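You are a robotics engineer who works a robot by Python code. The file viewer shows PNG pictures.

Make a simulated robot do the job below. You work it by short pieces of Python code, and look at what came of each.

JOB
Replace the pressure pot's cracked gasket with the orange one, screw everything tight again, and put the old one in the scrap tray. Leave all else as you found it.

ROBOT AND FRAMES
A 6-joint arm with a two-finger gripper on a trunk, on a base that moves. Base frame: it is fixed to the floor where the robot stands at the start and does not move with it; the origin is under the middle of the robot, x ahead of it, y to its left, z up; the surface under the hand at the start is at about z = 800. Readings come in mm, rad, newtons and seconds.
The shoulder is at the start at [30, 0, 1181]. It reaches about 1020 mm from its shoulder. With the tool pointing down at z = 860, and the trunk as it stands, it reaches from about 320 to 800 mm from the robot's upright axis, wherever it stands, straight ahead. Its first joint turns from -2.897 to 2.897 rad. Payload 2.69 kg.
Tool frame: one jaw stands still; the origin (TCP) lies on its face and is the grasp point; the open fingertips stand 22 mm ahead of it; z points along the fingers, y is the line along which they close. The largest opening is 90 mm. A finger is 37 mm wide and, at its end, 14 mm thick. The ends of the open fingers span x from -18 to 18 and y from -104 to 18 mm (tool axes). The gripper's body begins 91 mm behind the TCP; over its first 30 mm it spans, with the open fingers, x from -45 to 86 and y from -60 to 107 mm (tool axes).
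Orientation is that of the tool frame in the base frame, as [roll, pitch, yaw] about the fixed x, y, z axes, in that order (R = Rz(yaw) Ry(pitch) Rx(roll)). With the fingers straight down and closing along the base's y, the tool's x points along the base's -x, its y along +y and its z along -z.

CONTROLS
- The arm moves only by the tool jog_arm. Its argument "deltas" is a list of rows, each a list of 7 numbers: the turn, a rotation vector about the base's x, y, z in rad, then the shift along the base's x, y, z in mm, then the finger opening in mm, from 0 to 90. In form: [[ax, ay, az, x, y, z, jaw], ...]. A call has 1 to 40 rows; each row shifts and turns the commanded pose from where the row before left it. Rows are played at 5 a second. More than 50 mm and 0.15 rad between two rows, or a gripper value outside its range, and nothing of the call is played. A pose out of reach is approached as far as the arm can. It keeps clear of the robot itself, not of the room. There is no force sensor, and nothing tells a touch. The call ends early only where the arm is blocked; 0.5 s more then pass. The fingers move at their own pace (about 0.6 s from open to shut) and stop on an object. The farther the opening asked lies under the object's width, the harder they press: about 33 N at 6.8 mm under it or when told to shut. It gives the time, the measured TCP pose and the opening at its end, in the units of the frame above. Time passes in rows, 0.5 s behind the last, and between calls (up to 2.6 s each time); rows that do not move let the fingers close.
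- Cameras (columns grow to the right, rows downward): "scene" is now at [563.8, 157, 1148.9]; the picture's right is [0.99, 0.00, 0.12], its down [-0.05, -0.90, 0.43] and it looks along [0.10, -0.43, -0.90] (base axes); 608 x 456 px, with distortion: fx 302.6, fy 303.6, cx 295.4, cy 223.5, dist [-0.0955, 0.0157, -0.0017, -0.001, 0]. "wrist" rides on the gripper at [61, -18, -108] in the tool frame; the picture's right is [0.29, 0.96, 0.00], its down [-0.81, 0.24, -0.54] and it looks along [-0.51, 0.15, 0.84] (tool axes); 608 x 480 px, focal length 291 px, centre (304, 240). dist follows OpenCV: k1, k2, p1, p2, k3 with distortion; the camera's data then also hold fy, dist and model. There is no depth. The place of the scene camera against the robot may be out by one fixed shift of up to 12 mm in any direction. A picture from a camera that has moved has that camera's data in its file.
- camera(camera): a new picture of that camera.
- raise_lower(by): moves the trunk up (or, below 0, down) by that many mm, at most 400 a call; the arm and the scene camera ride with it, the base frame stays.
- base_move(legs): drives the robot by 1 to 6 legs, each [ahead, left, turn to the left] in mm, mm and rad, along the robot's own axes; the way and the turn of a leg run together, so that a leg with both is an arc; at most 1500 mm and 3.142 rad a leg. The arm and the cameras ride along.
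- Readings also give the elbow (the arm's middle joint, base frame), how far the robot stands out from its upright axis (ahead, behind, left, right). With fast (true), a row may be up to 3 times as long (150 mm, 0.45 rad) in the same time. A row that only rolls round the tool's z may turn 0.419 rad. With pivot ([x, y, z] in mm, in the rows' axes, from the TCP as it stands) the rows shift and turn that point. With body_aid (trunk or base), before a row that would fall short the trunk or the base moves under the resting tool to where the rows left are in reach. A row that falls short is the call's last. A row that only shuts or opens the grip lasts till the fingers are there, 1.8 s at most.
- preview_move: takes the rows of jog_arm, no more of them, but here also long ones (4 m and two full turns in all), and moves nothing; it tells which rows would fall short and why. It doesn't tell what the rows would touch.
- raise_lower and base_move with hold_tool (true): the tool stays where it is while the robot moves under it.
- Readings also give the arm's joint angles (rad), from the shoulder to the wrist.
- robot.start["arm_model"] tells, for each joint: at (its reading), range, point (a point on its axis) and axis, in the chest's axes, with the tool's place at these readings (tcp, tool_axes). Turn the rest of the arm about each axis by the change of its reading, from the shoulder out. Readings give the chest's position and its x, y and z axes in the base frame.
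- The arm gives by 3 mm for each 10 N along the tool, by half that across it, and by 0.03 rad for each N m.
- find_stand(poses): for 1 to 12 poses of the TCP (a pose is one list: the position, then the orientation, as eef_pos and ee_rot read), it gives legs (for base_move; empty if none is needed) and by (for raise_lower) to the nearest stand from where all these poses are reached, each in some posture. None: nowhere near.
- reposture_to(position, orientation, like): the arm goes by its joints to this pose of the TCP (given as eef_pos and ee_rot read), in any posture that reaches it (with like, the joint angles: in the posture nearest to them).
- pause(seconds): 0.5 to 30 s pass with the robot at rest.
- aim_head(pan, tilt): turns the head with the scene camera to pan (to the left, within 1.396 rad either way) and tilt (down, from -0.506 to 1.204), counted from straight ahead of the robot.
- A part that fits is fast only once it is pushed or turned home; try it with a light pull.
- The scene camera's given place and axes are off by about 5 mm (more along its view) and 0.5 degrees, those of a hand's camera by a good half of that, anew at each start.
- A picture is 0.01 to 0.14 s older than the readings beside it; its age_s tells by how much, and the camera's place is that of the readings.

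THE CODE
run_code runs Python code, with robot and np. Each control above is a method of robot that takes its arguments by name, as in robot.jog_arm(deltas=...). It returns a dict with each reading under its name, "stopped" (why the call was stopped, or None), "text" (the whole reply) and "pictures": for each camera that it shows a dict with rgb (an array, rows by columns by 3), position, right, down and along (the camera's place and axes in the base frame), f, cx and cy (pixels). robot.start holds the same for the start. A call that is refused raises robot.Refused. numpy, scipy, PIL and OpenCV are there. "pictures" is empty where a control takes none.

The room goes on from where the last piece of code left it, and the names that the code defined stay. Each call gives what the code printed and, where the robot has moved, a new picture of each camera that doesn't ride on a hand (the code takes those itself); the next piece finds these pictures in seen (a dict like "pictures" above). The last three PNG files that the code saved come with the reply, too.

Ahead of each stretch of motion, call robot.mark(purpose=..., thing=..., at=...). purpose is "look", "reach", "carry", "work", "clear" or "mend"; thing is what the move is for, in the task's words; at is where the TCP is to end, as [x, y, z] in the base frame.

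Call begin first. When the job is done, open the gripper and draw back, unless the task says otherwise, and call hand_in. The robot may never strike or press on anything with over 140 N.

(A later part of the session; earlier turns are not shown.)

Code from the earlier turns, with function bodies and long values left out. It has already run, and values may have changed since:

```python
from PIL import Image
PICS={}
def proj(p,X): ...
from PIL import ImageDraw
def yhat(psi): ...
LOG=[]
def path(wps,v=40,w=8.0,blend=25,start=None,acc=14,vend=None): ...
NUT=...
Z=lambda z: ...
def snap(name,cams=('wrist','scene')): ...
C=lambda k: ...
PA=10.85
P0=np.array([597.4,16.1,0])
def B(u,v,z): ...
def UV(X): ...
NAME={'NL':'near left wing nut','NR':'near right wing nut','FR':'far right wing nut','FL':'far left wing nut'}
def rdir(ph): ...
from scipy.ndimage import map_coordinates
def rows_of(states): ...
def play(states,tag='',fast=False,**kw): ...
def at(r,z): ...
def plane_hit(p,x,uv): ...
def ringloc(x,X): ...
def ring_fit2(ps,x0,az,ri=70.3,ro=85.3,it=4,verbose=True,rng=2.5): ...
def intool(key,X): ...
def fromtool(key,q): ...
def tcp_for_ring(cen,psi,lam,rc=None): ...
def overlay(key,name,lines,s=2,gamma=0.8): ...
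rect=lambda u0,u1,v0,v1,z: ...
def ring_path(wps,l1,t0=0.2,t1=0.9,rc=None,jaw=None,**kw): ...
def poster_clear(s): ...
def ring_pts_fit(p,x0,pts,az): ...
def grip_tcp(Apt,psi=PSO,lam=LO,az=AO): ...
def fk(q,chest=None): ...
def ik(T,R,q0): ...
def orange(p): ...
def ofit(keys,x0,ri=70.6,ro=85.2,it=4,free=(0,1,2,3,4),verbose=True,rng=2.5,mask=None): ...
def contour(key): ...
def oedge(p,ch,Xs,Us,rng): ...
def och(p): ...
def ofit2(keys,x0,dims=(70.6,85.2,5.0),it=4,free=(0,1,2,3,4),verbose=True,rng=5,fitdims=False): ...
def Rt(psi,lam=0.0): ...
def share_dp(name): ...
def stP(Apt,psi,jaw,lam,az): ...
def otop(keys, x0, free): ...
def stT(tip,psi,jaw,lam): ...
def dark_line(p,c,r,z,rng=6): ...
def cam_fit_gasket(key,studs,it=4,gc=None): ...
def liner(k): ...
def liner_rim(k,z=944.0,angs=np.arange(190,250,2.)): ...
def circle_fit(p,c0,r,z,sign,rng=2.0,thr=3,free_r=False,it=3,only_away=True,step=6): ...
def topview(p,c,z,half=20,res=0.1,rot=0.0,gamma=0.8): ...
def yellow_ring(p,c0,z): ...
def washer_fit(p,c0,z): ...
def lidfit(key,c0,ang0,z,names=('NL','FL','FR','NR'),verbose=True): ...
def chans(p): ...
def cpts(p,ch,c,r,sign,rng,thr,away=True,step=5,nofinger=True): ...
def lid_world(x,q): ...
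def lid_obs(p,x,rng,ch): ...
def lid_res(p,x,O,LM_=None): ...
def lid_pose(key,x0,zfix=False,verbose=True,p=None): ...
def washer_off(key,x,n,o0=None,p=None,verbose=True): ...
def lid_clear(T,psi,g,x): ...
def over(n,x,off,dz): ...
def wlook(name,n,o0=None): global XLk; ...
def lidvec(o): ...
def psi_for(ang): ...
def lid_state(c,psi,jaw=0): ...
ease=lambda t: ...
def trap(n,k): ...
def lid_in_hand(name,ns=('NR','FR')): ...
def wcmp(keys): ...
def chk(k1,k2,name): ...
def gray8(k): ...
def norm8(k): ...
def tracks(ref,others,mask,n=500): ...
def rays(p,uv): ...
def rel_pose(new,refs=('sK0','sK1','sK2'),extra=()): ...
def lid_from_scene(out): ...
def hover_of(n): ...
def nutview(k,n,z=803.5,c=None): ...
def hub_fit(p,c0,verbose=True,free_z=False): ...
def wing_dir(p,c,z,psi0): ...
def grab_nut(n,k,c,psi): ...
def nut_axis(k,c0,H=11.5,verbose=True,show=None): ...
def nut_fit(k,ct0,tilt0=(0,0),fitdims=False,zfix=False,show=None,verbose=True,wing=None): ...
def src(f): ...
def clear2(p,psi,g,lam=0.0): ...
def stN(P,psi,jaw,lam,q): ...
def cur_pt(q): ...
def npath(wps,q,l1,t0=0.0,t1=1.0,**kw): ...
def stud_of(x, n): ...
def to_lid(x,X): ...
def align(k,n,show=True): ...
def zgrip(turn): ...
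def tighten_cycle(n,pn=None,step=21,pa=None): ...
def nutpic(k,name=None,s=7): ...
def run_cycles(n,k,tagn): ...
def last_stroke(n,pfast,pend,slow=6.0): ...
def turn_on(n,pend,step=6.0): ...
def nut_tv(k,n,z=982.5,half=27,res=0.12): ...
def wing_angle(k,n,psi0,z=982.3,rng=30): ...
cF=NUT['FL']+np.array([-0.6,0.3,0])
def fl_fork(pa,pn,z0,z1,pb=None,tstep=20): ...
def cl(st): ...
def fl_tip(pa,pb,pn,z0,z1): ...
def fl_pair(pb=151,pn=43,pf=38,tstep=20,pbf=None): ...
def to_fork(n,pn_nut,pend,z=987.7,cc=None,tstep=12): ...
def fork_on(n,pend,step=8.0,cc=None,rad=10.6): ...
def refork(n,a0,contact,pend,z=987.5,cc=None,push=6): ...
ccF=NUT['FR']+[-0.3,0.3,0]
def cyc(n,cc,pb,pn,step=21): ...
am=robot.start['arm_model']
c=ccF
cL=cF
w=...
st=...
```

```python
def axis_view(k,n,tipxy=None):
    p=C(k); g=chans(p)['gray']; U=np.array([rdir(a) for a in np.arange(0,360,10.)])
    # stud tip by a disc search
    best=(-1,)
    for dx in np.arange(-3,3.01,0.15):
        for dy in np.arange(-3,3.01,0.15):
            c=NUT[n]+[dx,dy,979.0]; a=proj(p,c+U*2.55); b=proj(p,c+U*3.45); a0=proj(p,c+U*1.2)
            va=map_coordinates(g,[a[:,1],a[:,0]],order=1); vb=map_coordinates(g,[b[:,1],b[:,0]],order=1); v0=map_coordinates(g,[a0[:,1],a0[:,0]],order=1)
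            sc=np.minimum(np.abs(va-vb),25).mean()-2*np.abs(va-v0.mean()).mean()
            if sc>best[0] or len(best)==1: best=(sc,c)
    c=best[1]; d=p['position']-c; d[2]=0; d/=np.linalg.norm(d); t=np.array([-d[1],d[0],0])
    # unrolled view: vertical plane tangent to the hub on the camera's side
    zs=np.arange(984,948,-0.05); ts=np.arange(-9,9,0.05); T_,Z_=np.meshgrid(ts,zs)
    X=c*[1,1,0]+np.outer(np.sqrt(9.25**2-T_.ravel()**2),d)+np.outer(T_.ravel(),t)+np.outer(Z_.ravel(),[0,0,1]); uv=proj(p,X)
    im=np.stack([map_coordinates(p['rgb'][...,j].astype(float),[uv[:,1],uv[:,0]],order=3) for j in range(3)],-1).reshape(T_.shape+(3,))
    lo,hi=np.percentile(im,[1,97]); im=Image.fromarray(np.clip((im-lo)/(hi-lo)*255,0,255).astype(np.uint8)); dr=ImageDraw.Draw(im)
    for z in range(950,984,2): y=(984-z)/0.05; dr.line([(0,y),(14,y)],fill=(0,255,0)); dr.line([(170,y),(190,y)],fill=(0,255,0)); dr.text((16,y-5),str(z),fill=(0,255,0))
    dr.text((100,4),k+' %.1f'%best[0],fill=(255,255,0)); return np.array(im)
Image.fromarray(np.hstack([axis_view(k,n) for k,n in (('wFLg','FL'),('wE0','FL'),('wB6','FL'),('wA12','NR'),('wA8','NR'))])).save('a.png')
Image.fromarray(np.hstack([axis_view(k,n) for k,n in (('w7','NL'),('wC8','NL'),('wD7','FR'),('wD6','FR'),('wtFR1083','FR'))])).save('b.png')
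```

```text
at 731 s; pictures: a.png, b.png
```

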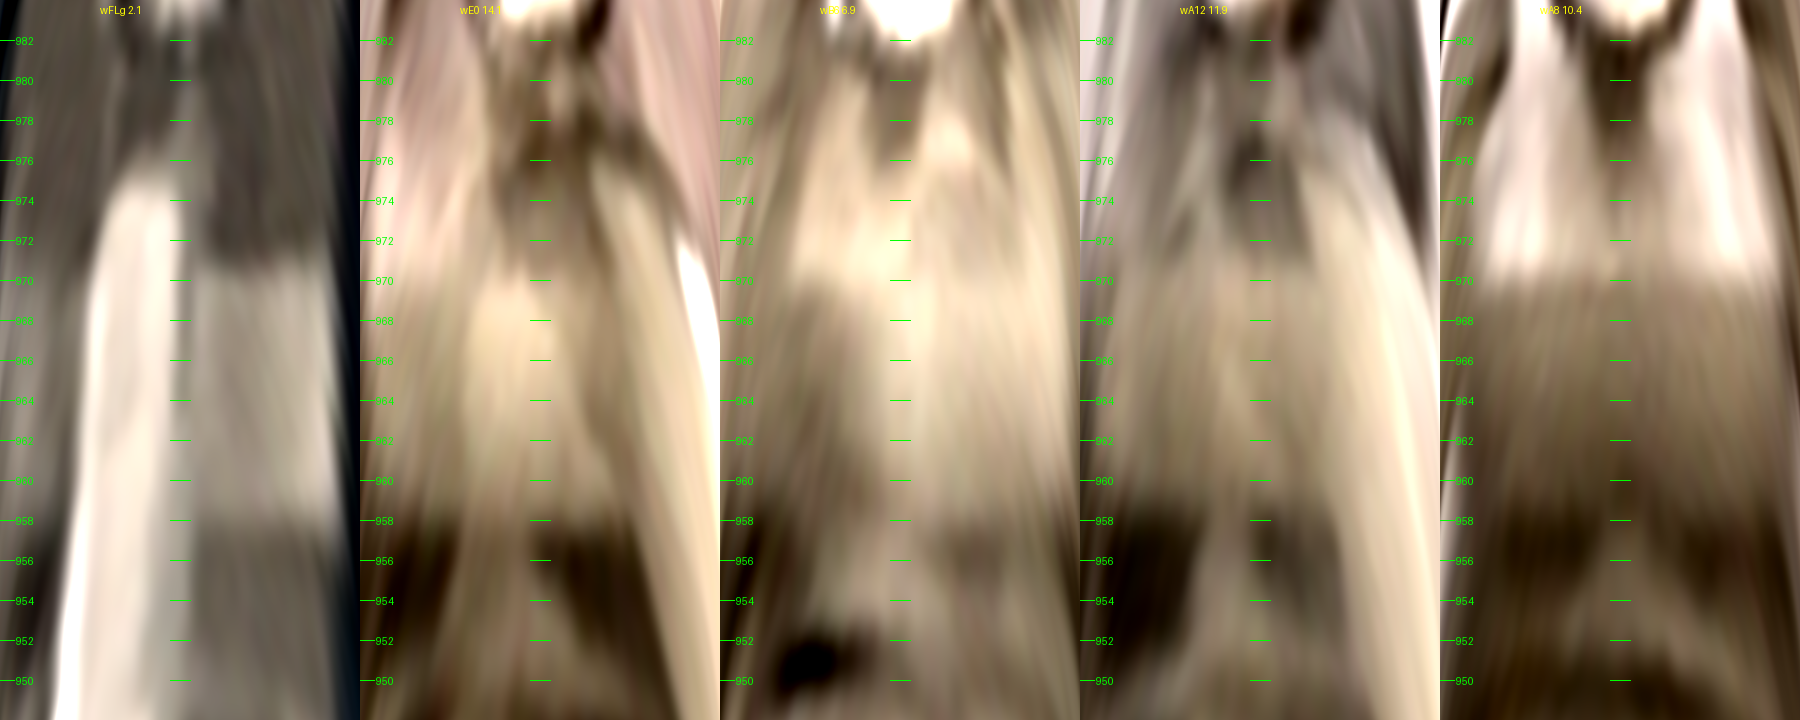

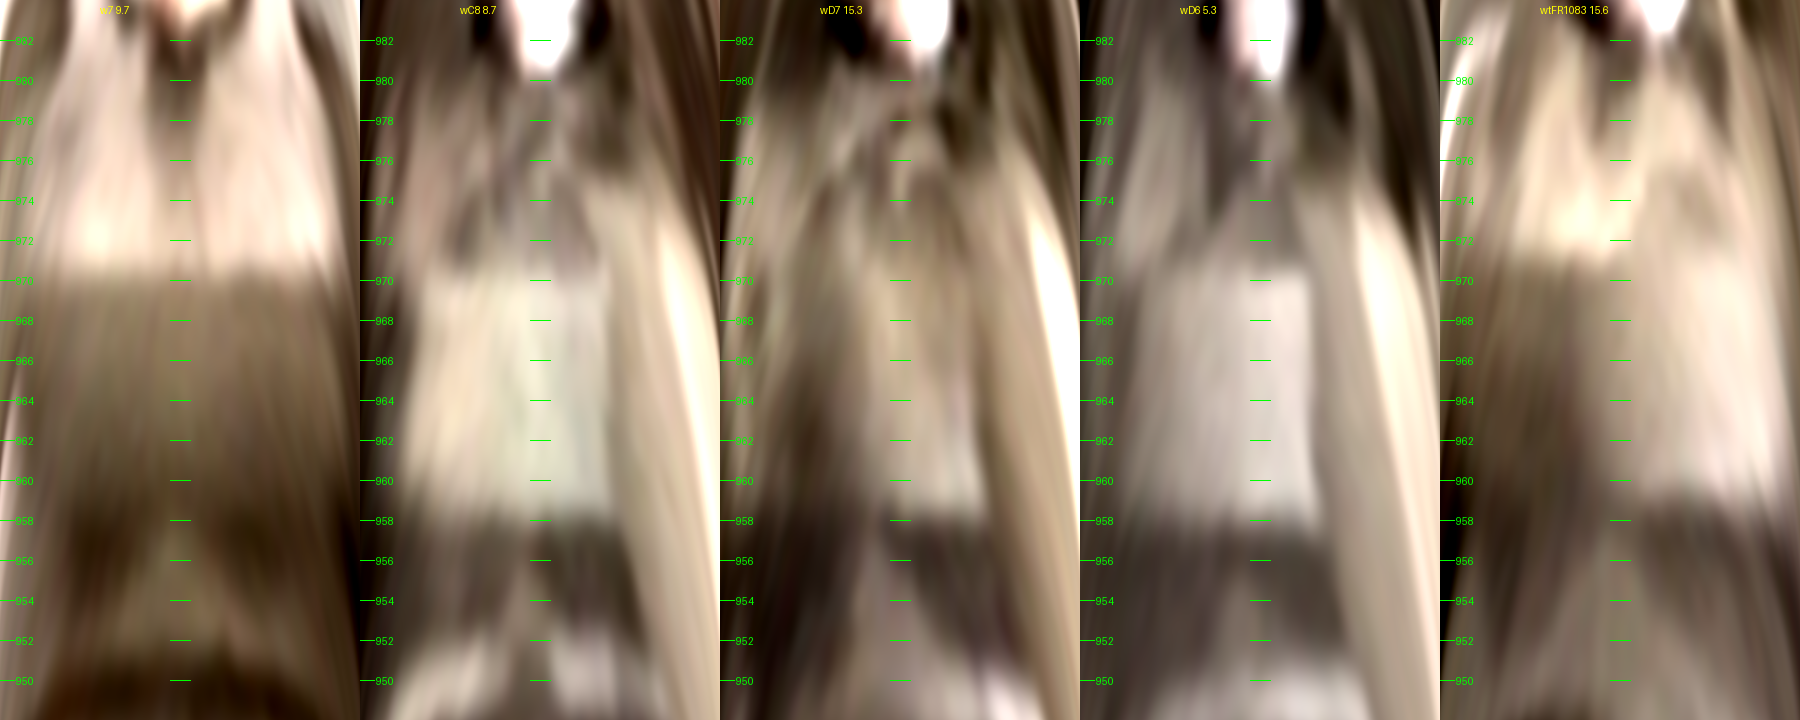

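```python
c=cF
st=[(c+yhat(173)*13+Z(988.2),173,35,0.0),(c+yhat(180)*15.5+Z(993),180,35,0.0)]
w=path([(c+yhat(180)*15.5+Z(1035),180,35,26),(c+yhat(170)*15.5+Z(1085),170,50,32),(np.array([520,30,1165.]),100.85,80)],v=36,w=8.3,blend=25,start=st[-1][:3],acc=14)
st+=[(s[0],s[1],s[2],0.0) for s in w]
for s in st: print(s[0].round(1),round(s[1],1),round(s[2],1),clear2(s[0],s[1],s[2]))
print(robot.preview_move(deltas=rows_of(st))['text'][:400])
```

```text
[648.1  81.5 988.2] 173 35 (12.8, 'gauge')
[649.7  78.9 993. ] 180 35 (14.1, 'gauge')
[ 649.7   78.9 1004.3] 180.0 35.0 (15.6, 'gauge')
[ 649.6   78.9 1027. ] 179.6 35.6 (15.7, 'gauge')
[ 648.6   78.9 1054.7] 176.1 40.9 (26.1, 'gauge')
[ 644.1   77.8 1081.9] 169.3 49.2 (44.4, 'red')
[ 631.7   73.2 1094.6] 161.7 53.6 (53.0, 'red')
[ 617.5   67.7 1103.5] 154.0 57.0 (61.5, 'red')
[ 603.3   62.2 1112.5] 146.2 60.3 (70.5, 'red')
[ 589.2   56.7 1121.4] 138.5 63.7 (79.4, 'red')
[ 575.    51.3 1130.4] 130.8 67.0 (88.6, 'red')
[ 560.8   45.8 1139.3] 123.1 70.4 (99.2, 'red')
[ 546.6   40.3 1148.2] 115.3 73.7 (106.8, 'red')
[ 533.    35.  1156.8] 107.9 76.9 (114.7, 'gauge')
[ 523.9   31.5 1162.5] 103.0 79.1 (119.9, 'gauge')
[ 520.   30. 1165.] 100.8 80.0 (122.3, 'gauge')
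every row is in reach
at 731 s; pictures: scene
```

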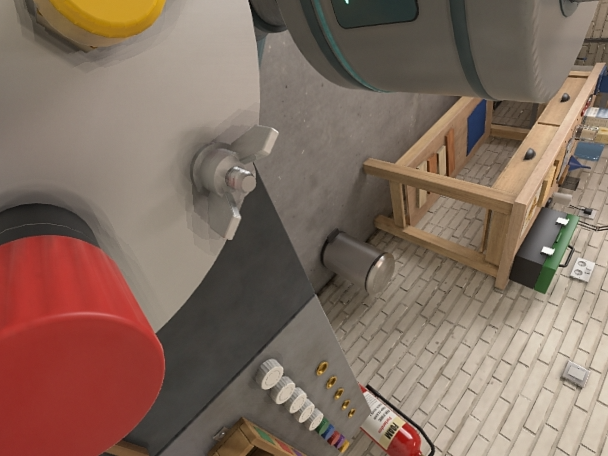

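```python
robot.mark(purpose='clear',thing='pressure pot',at=[520.,30.,1165.])
play(st,'draw back'); snap('Z0')
Image.fromarray(PICS['wZ0']['rgb']).resize((1216,960),Image.BICUBIC).save('a.png')
x,O=lid_pose('wZ0',np.r_[B(0.3,0.9,956.5),0.15])
Image.fromarray(np.hstack([topview(C('w0'),np.r_[P0[:2]],985,half=125,res=0.3),topview(C('wZ0'),np.r_[P0[:2]],985,half=125,res=0.3)])).save('b.png')
```

```text
draw back t=734.3 cmd=[ 520.   30. 1165.] psi=100.8 | meas=[ 518.7   27.  1169.2] d=[-1.3 -3.   4.2] dpsi=-0.15 lean=[ 0.16 -0.03] gap=79.5 q7=-1.587 stop=None
  snap Z0 T [ 520.4    27.71 1167.94] d [ 0.4  -2.29  2.94] lean [0.23 0.06]
wZ0 [  0.43   0.14 957.49] 0.04 [('edge', 118, 0.08), ('guide', 60, 0.11), ('red', 36, 0.24), ('knob', 38, 0.11), ('yel', 46, 0.12)]
at 734 s; pictures: scene, a.png, b.png
```

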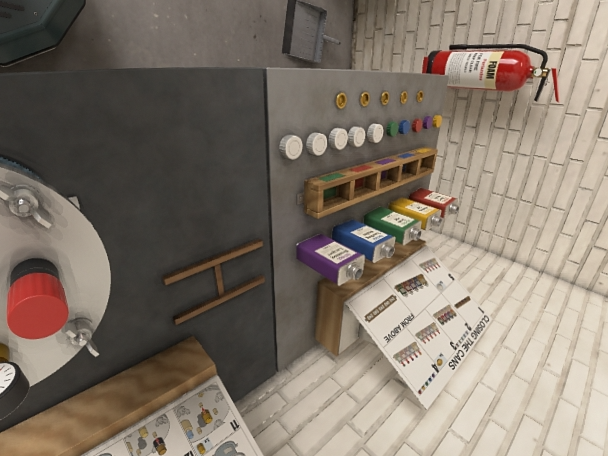

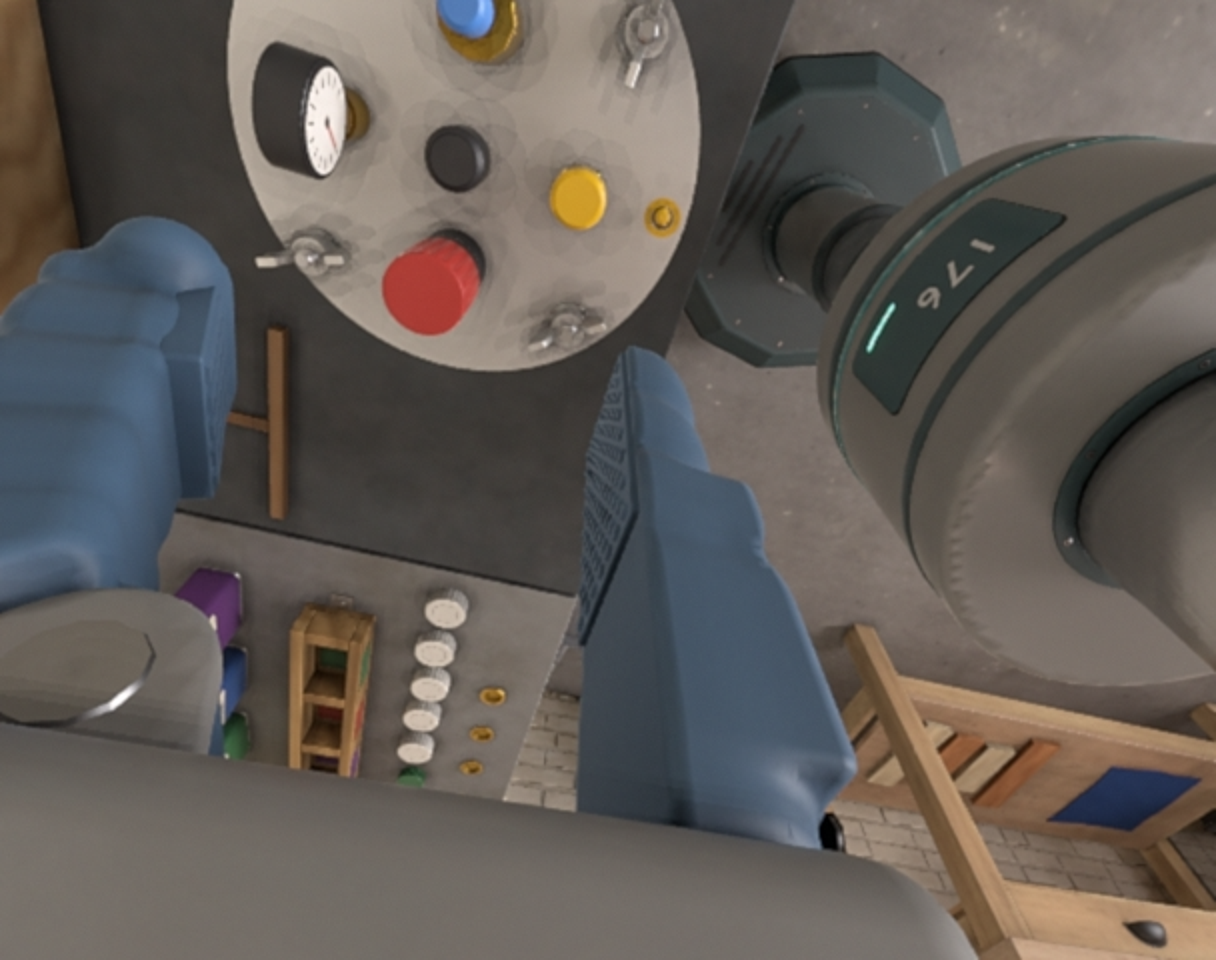

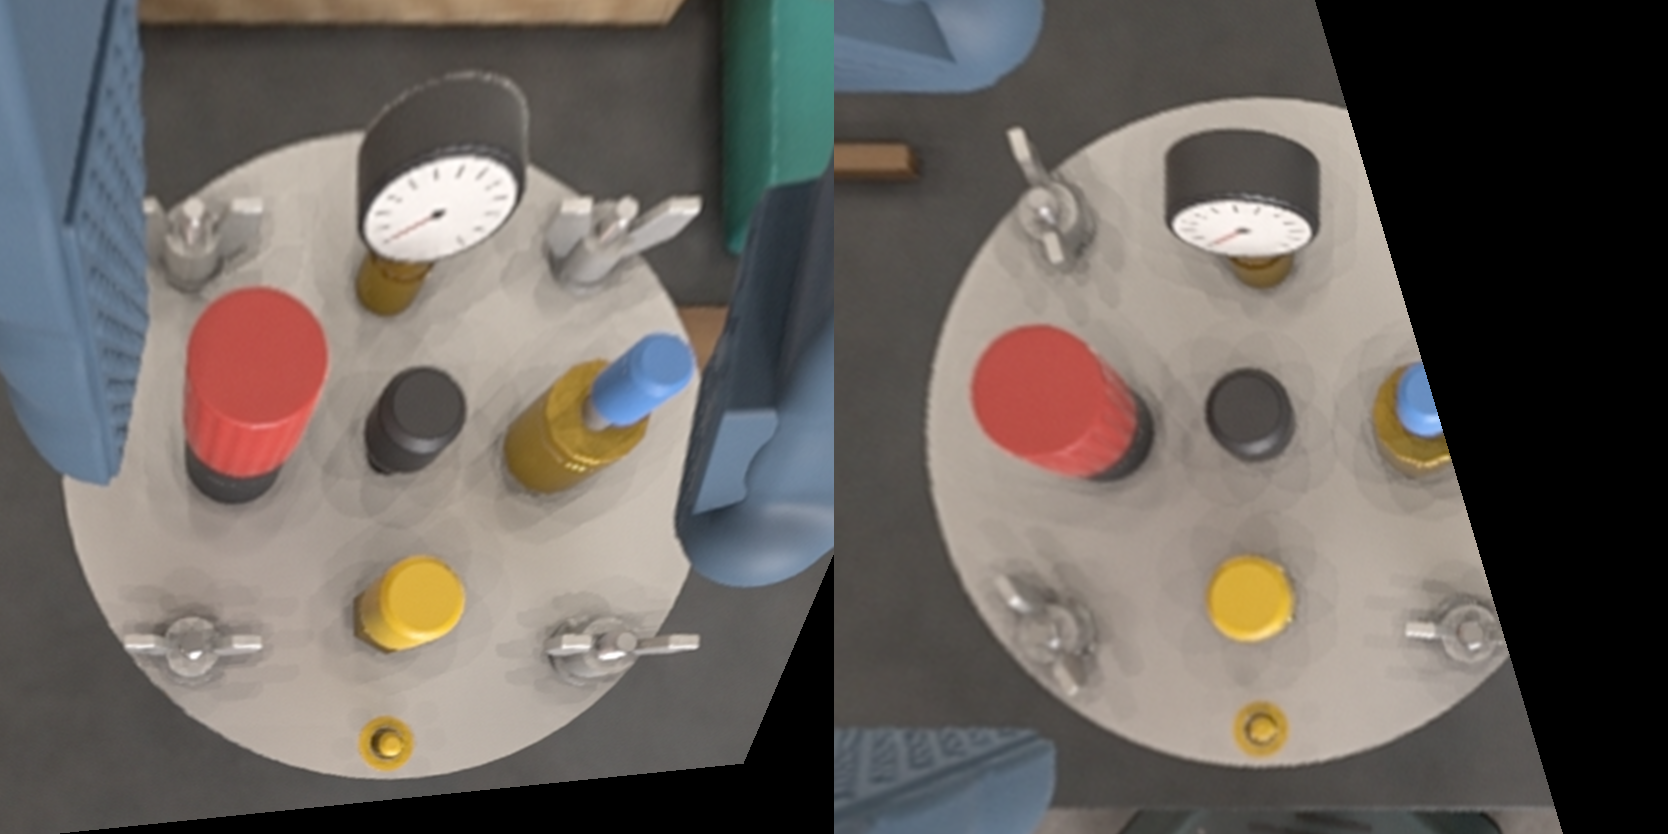

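```python
Image.fromarray(PICS['wE0']['rgb']).resize((1216,960),Image.BICUBIC).save('a.png')
print(proj(C('wE0'),NUT['FR']+Z(975)),proj(C('wZ0'),NUT['FR']+Z(975)))
Image.fromarray(np.hstack([topview(C('wZ0'),NUT[n],982.3,half=27,res=0.12,rot=PA) for n in ('NR','NL','FL')])).save('b.png')
```

```text
[565.66 173.99] [157.24 -47.18]
at 734 s; pictures: a.png, b.png
```

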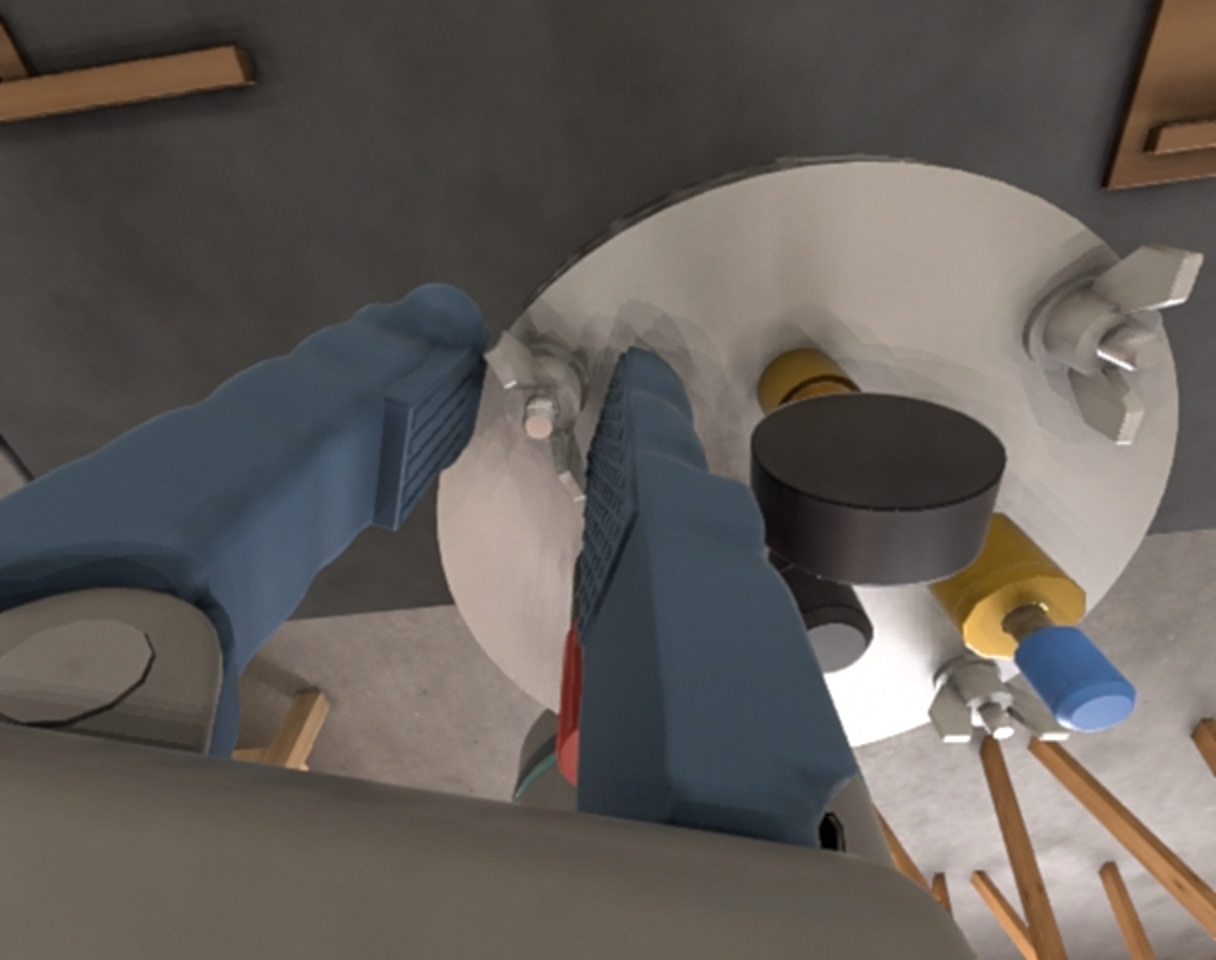

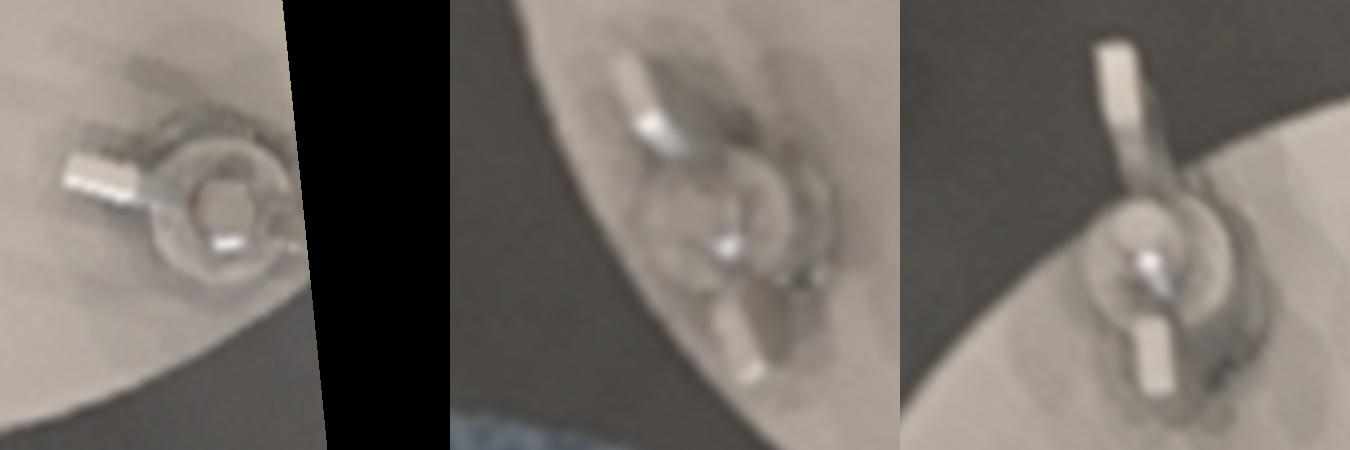

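Request:
hand_in()

```text
Handed in.
```

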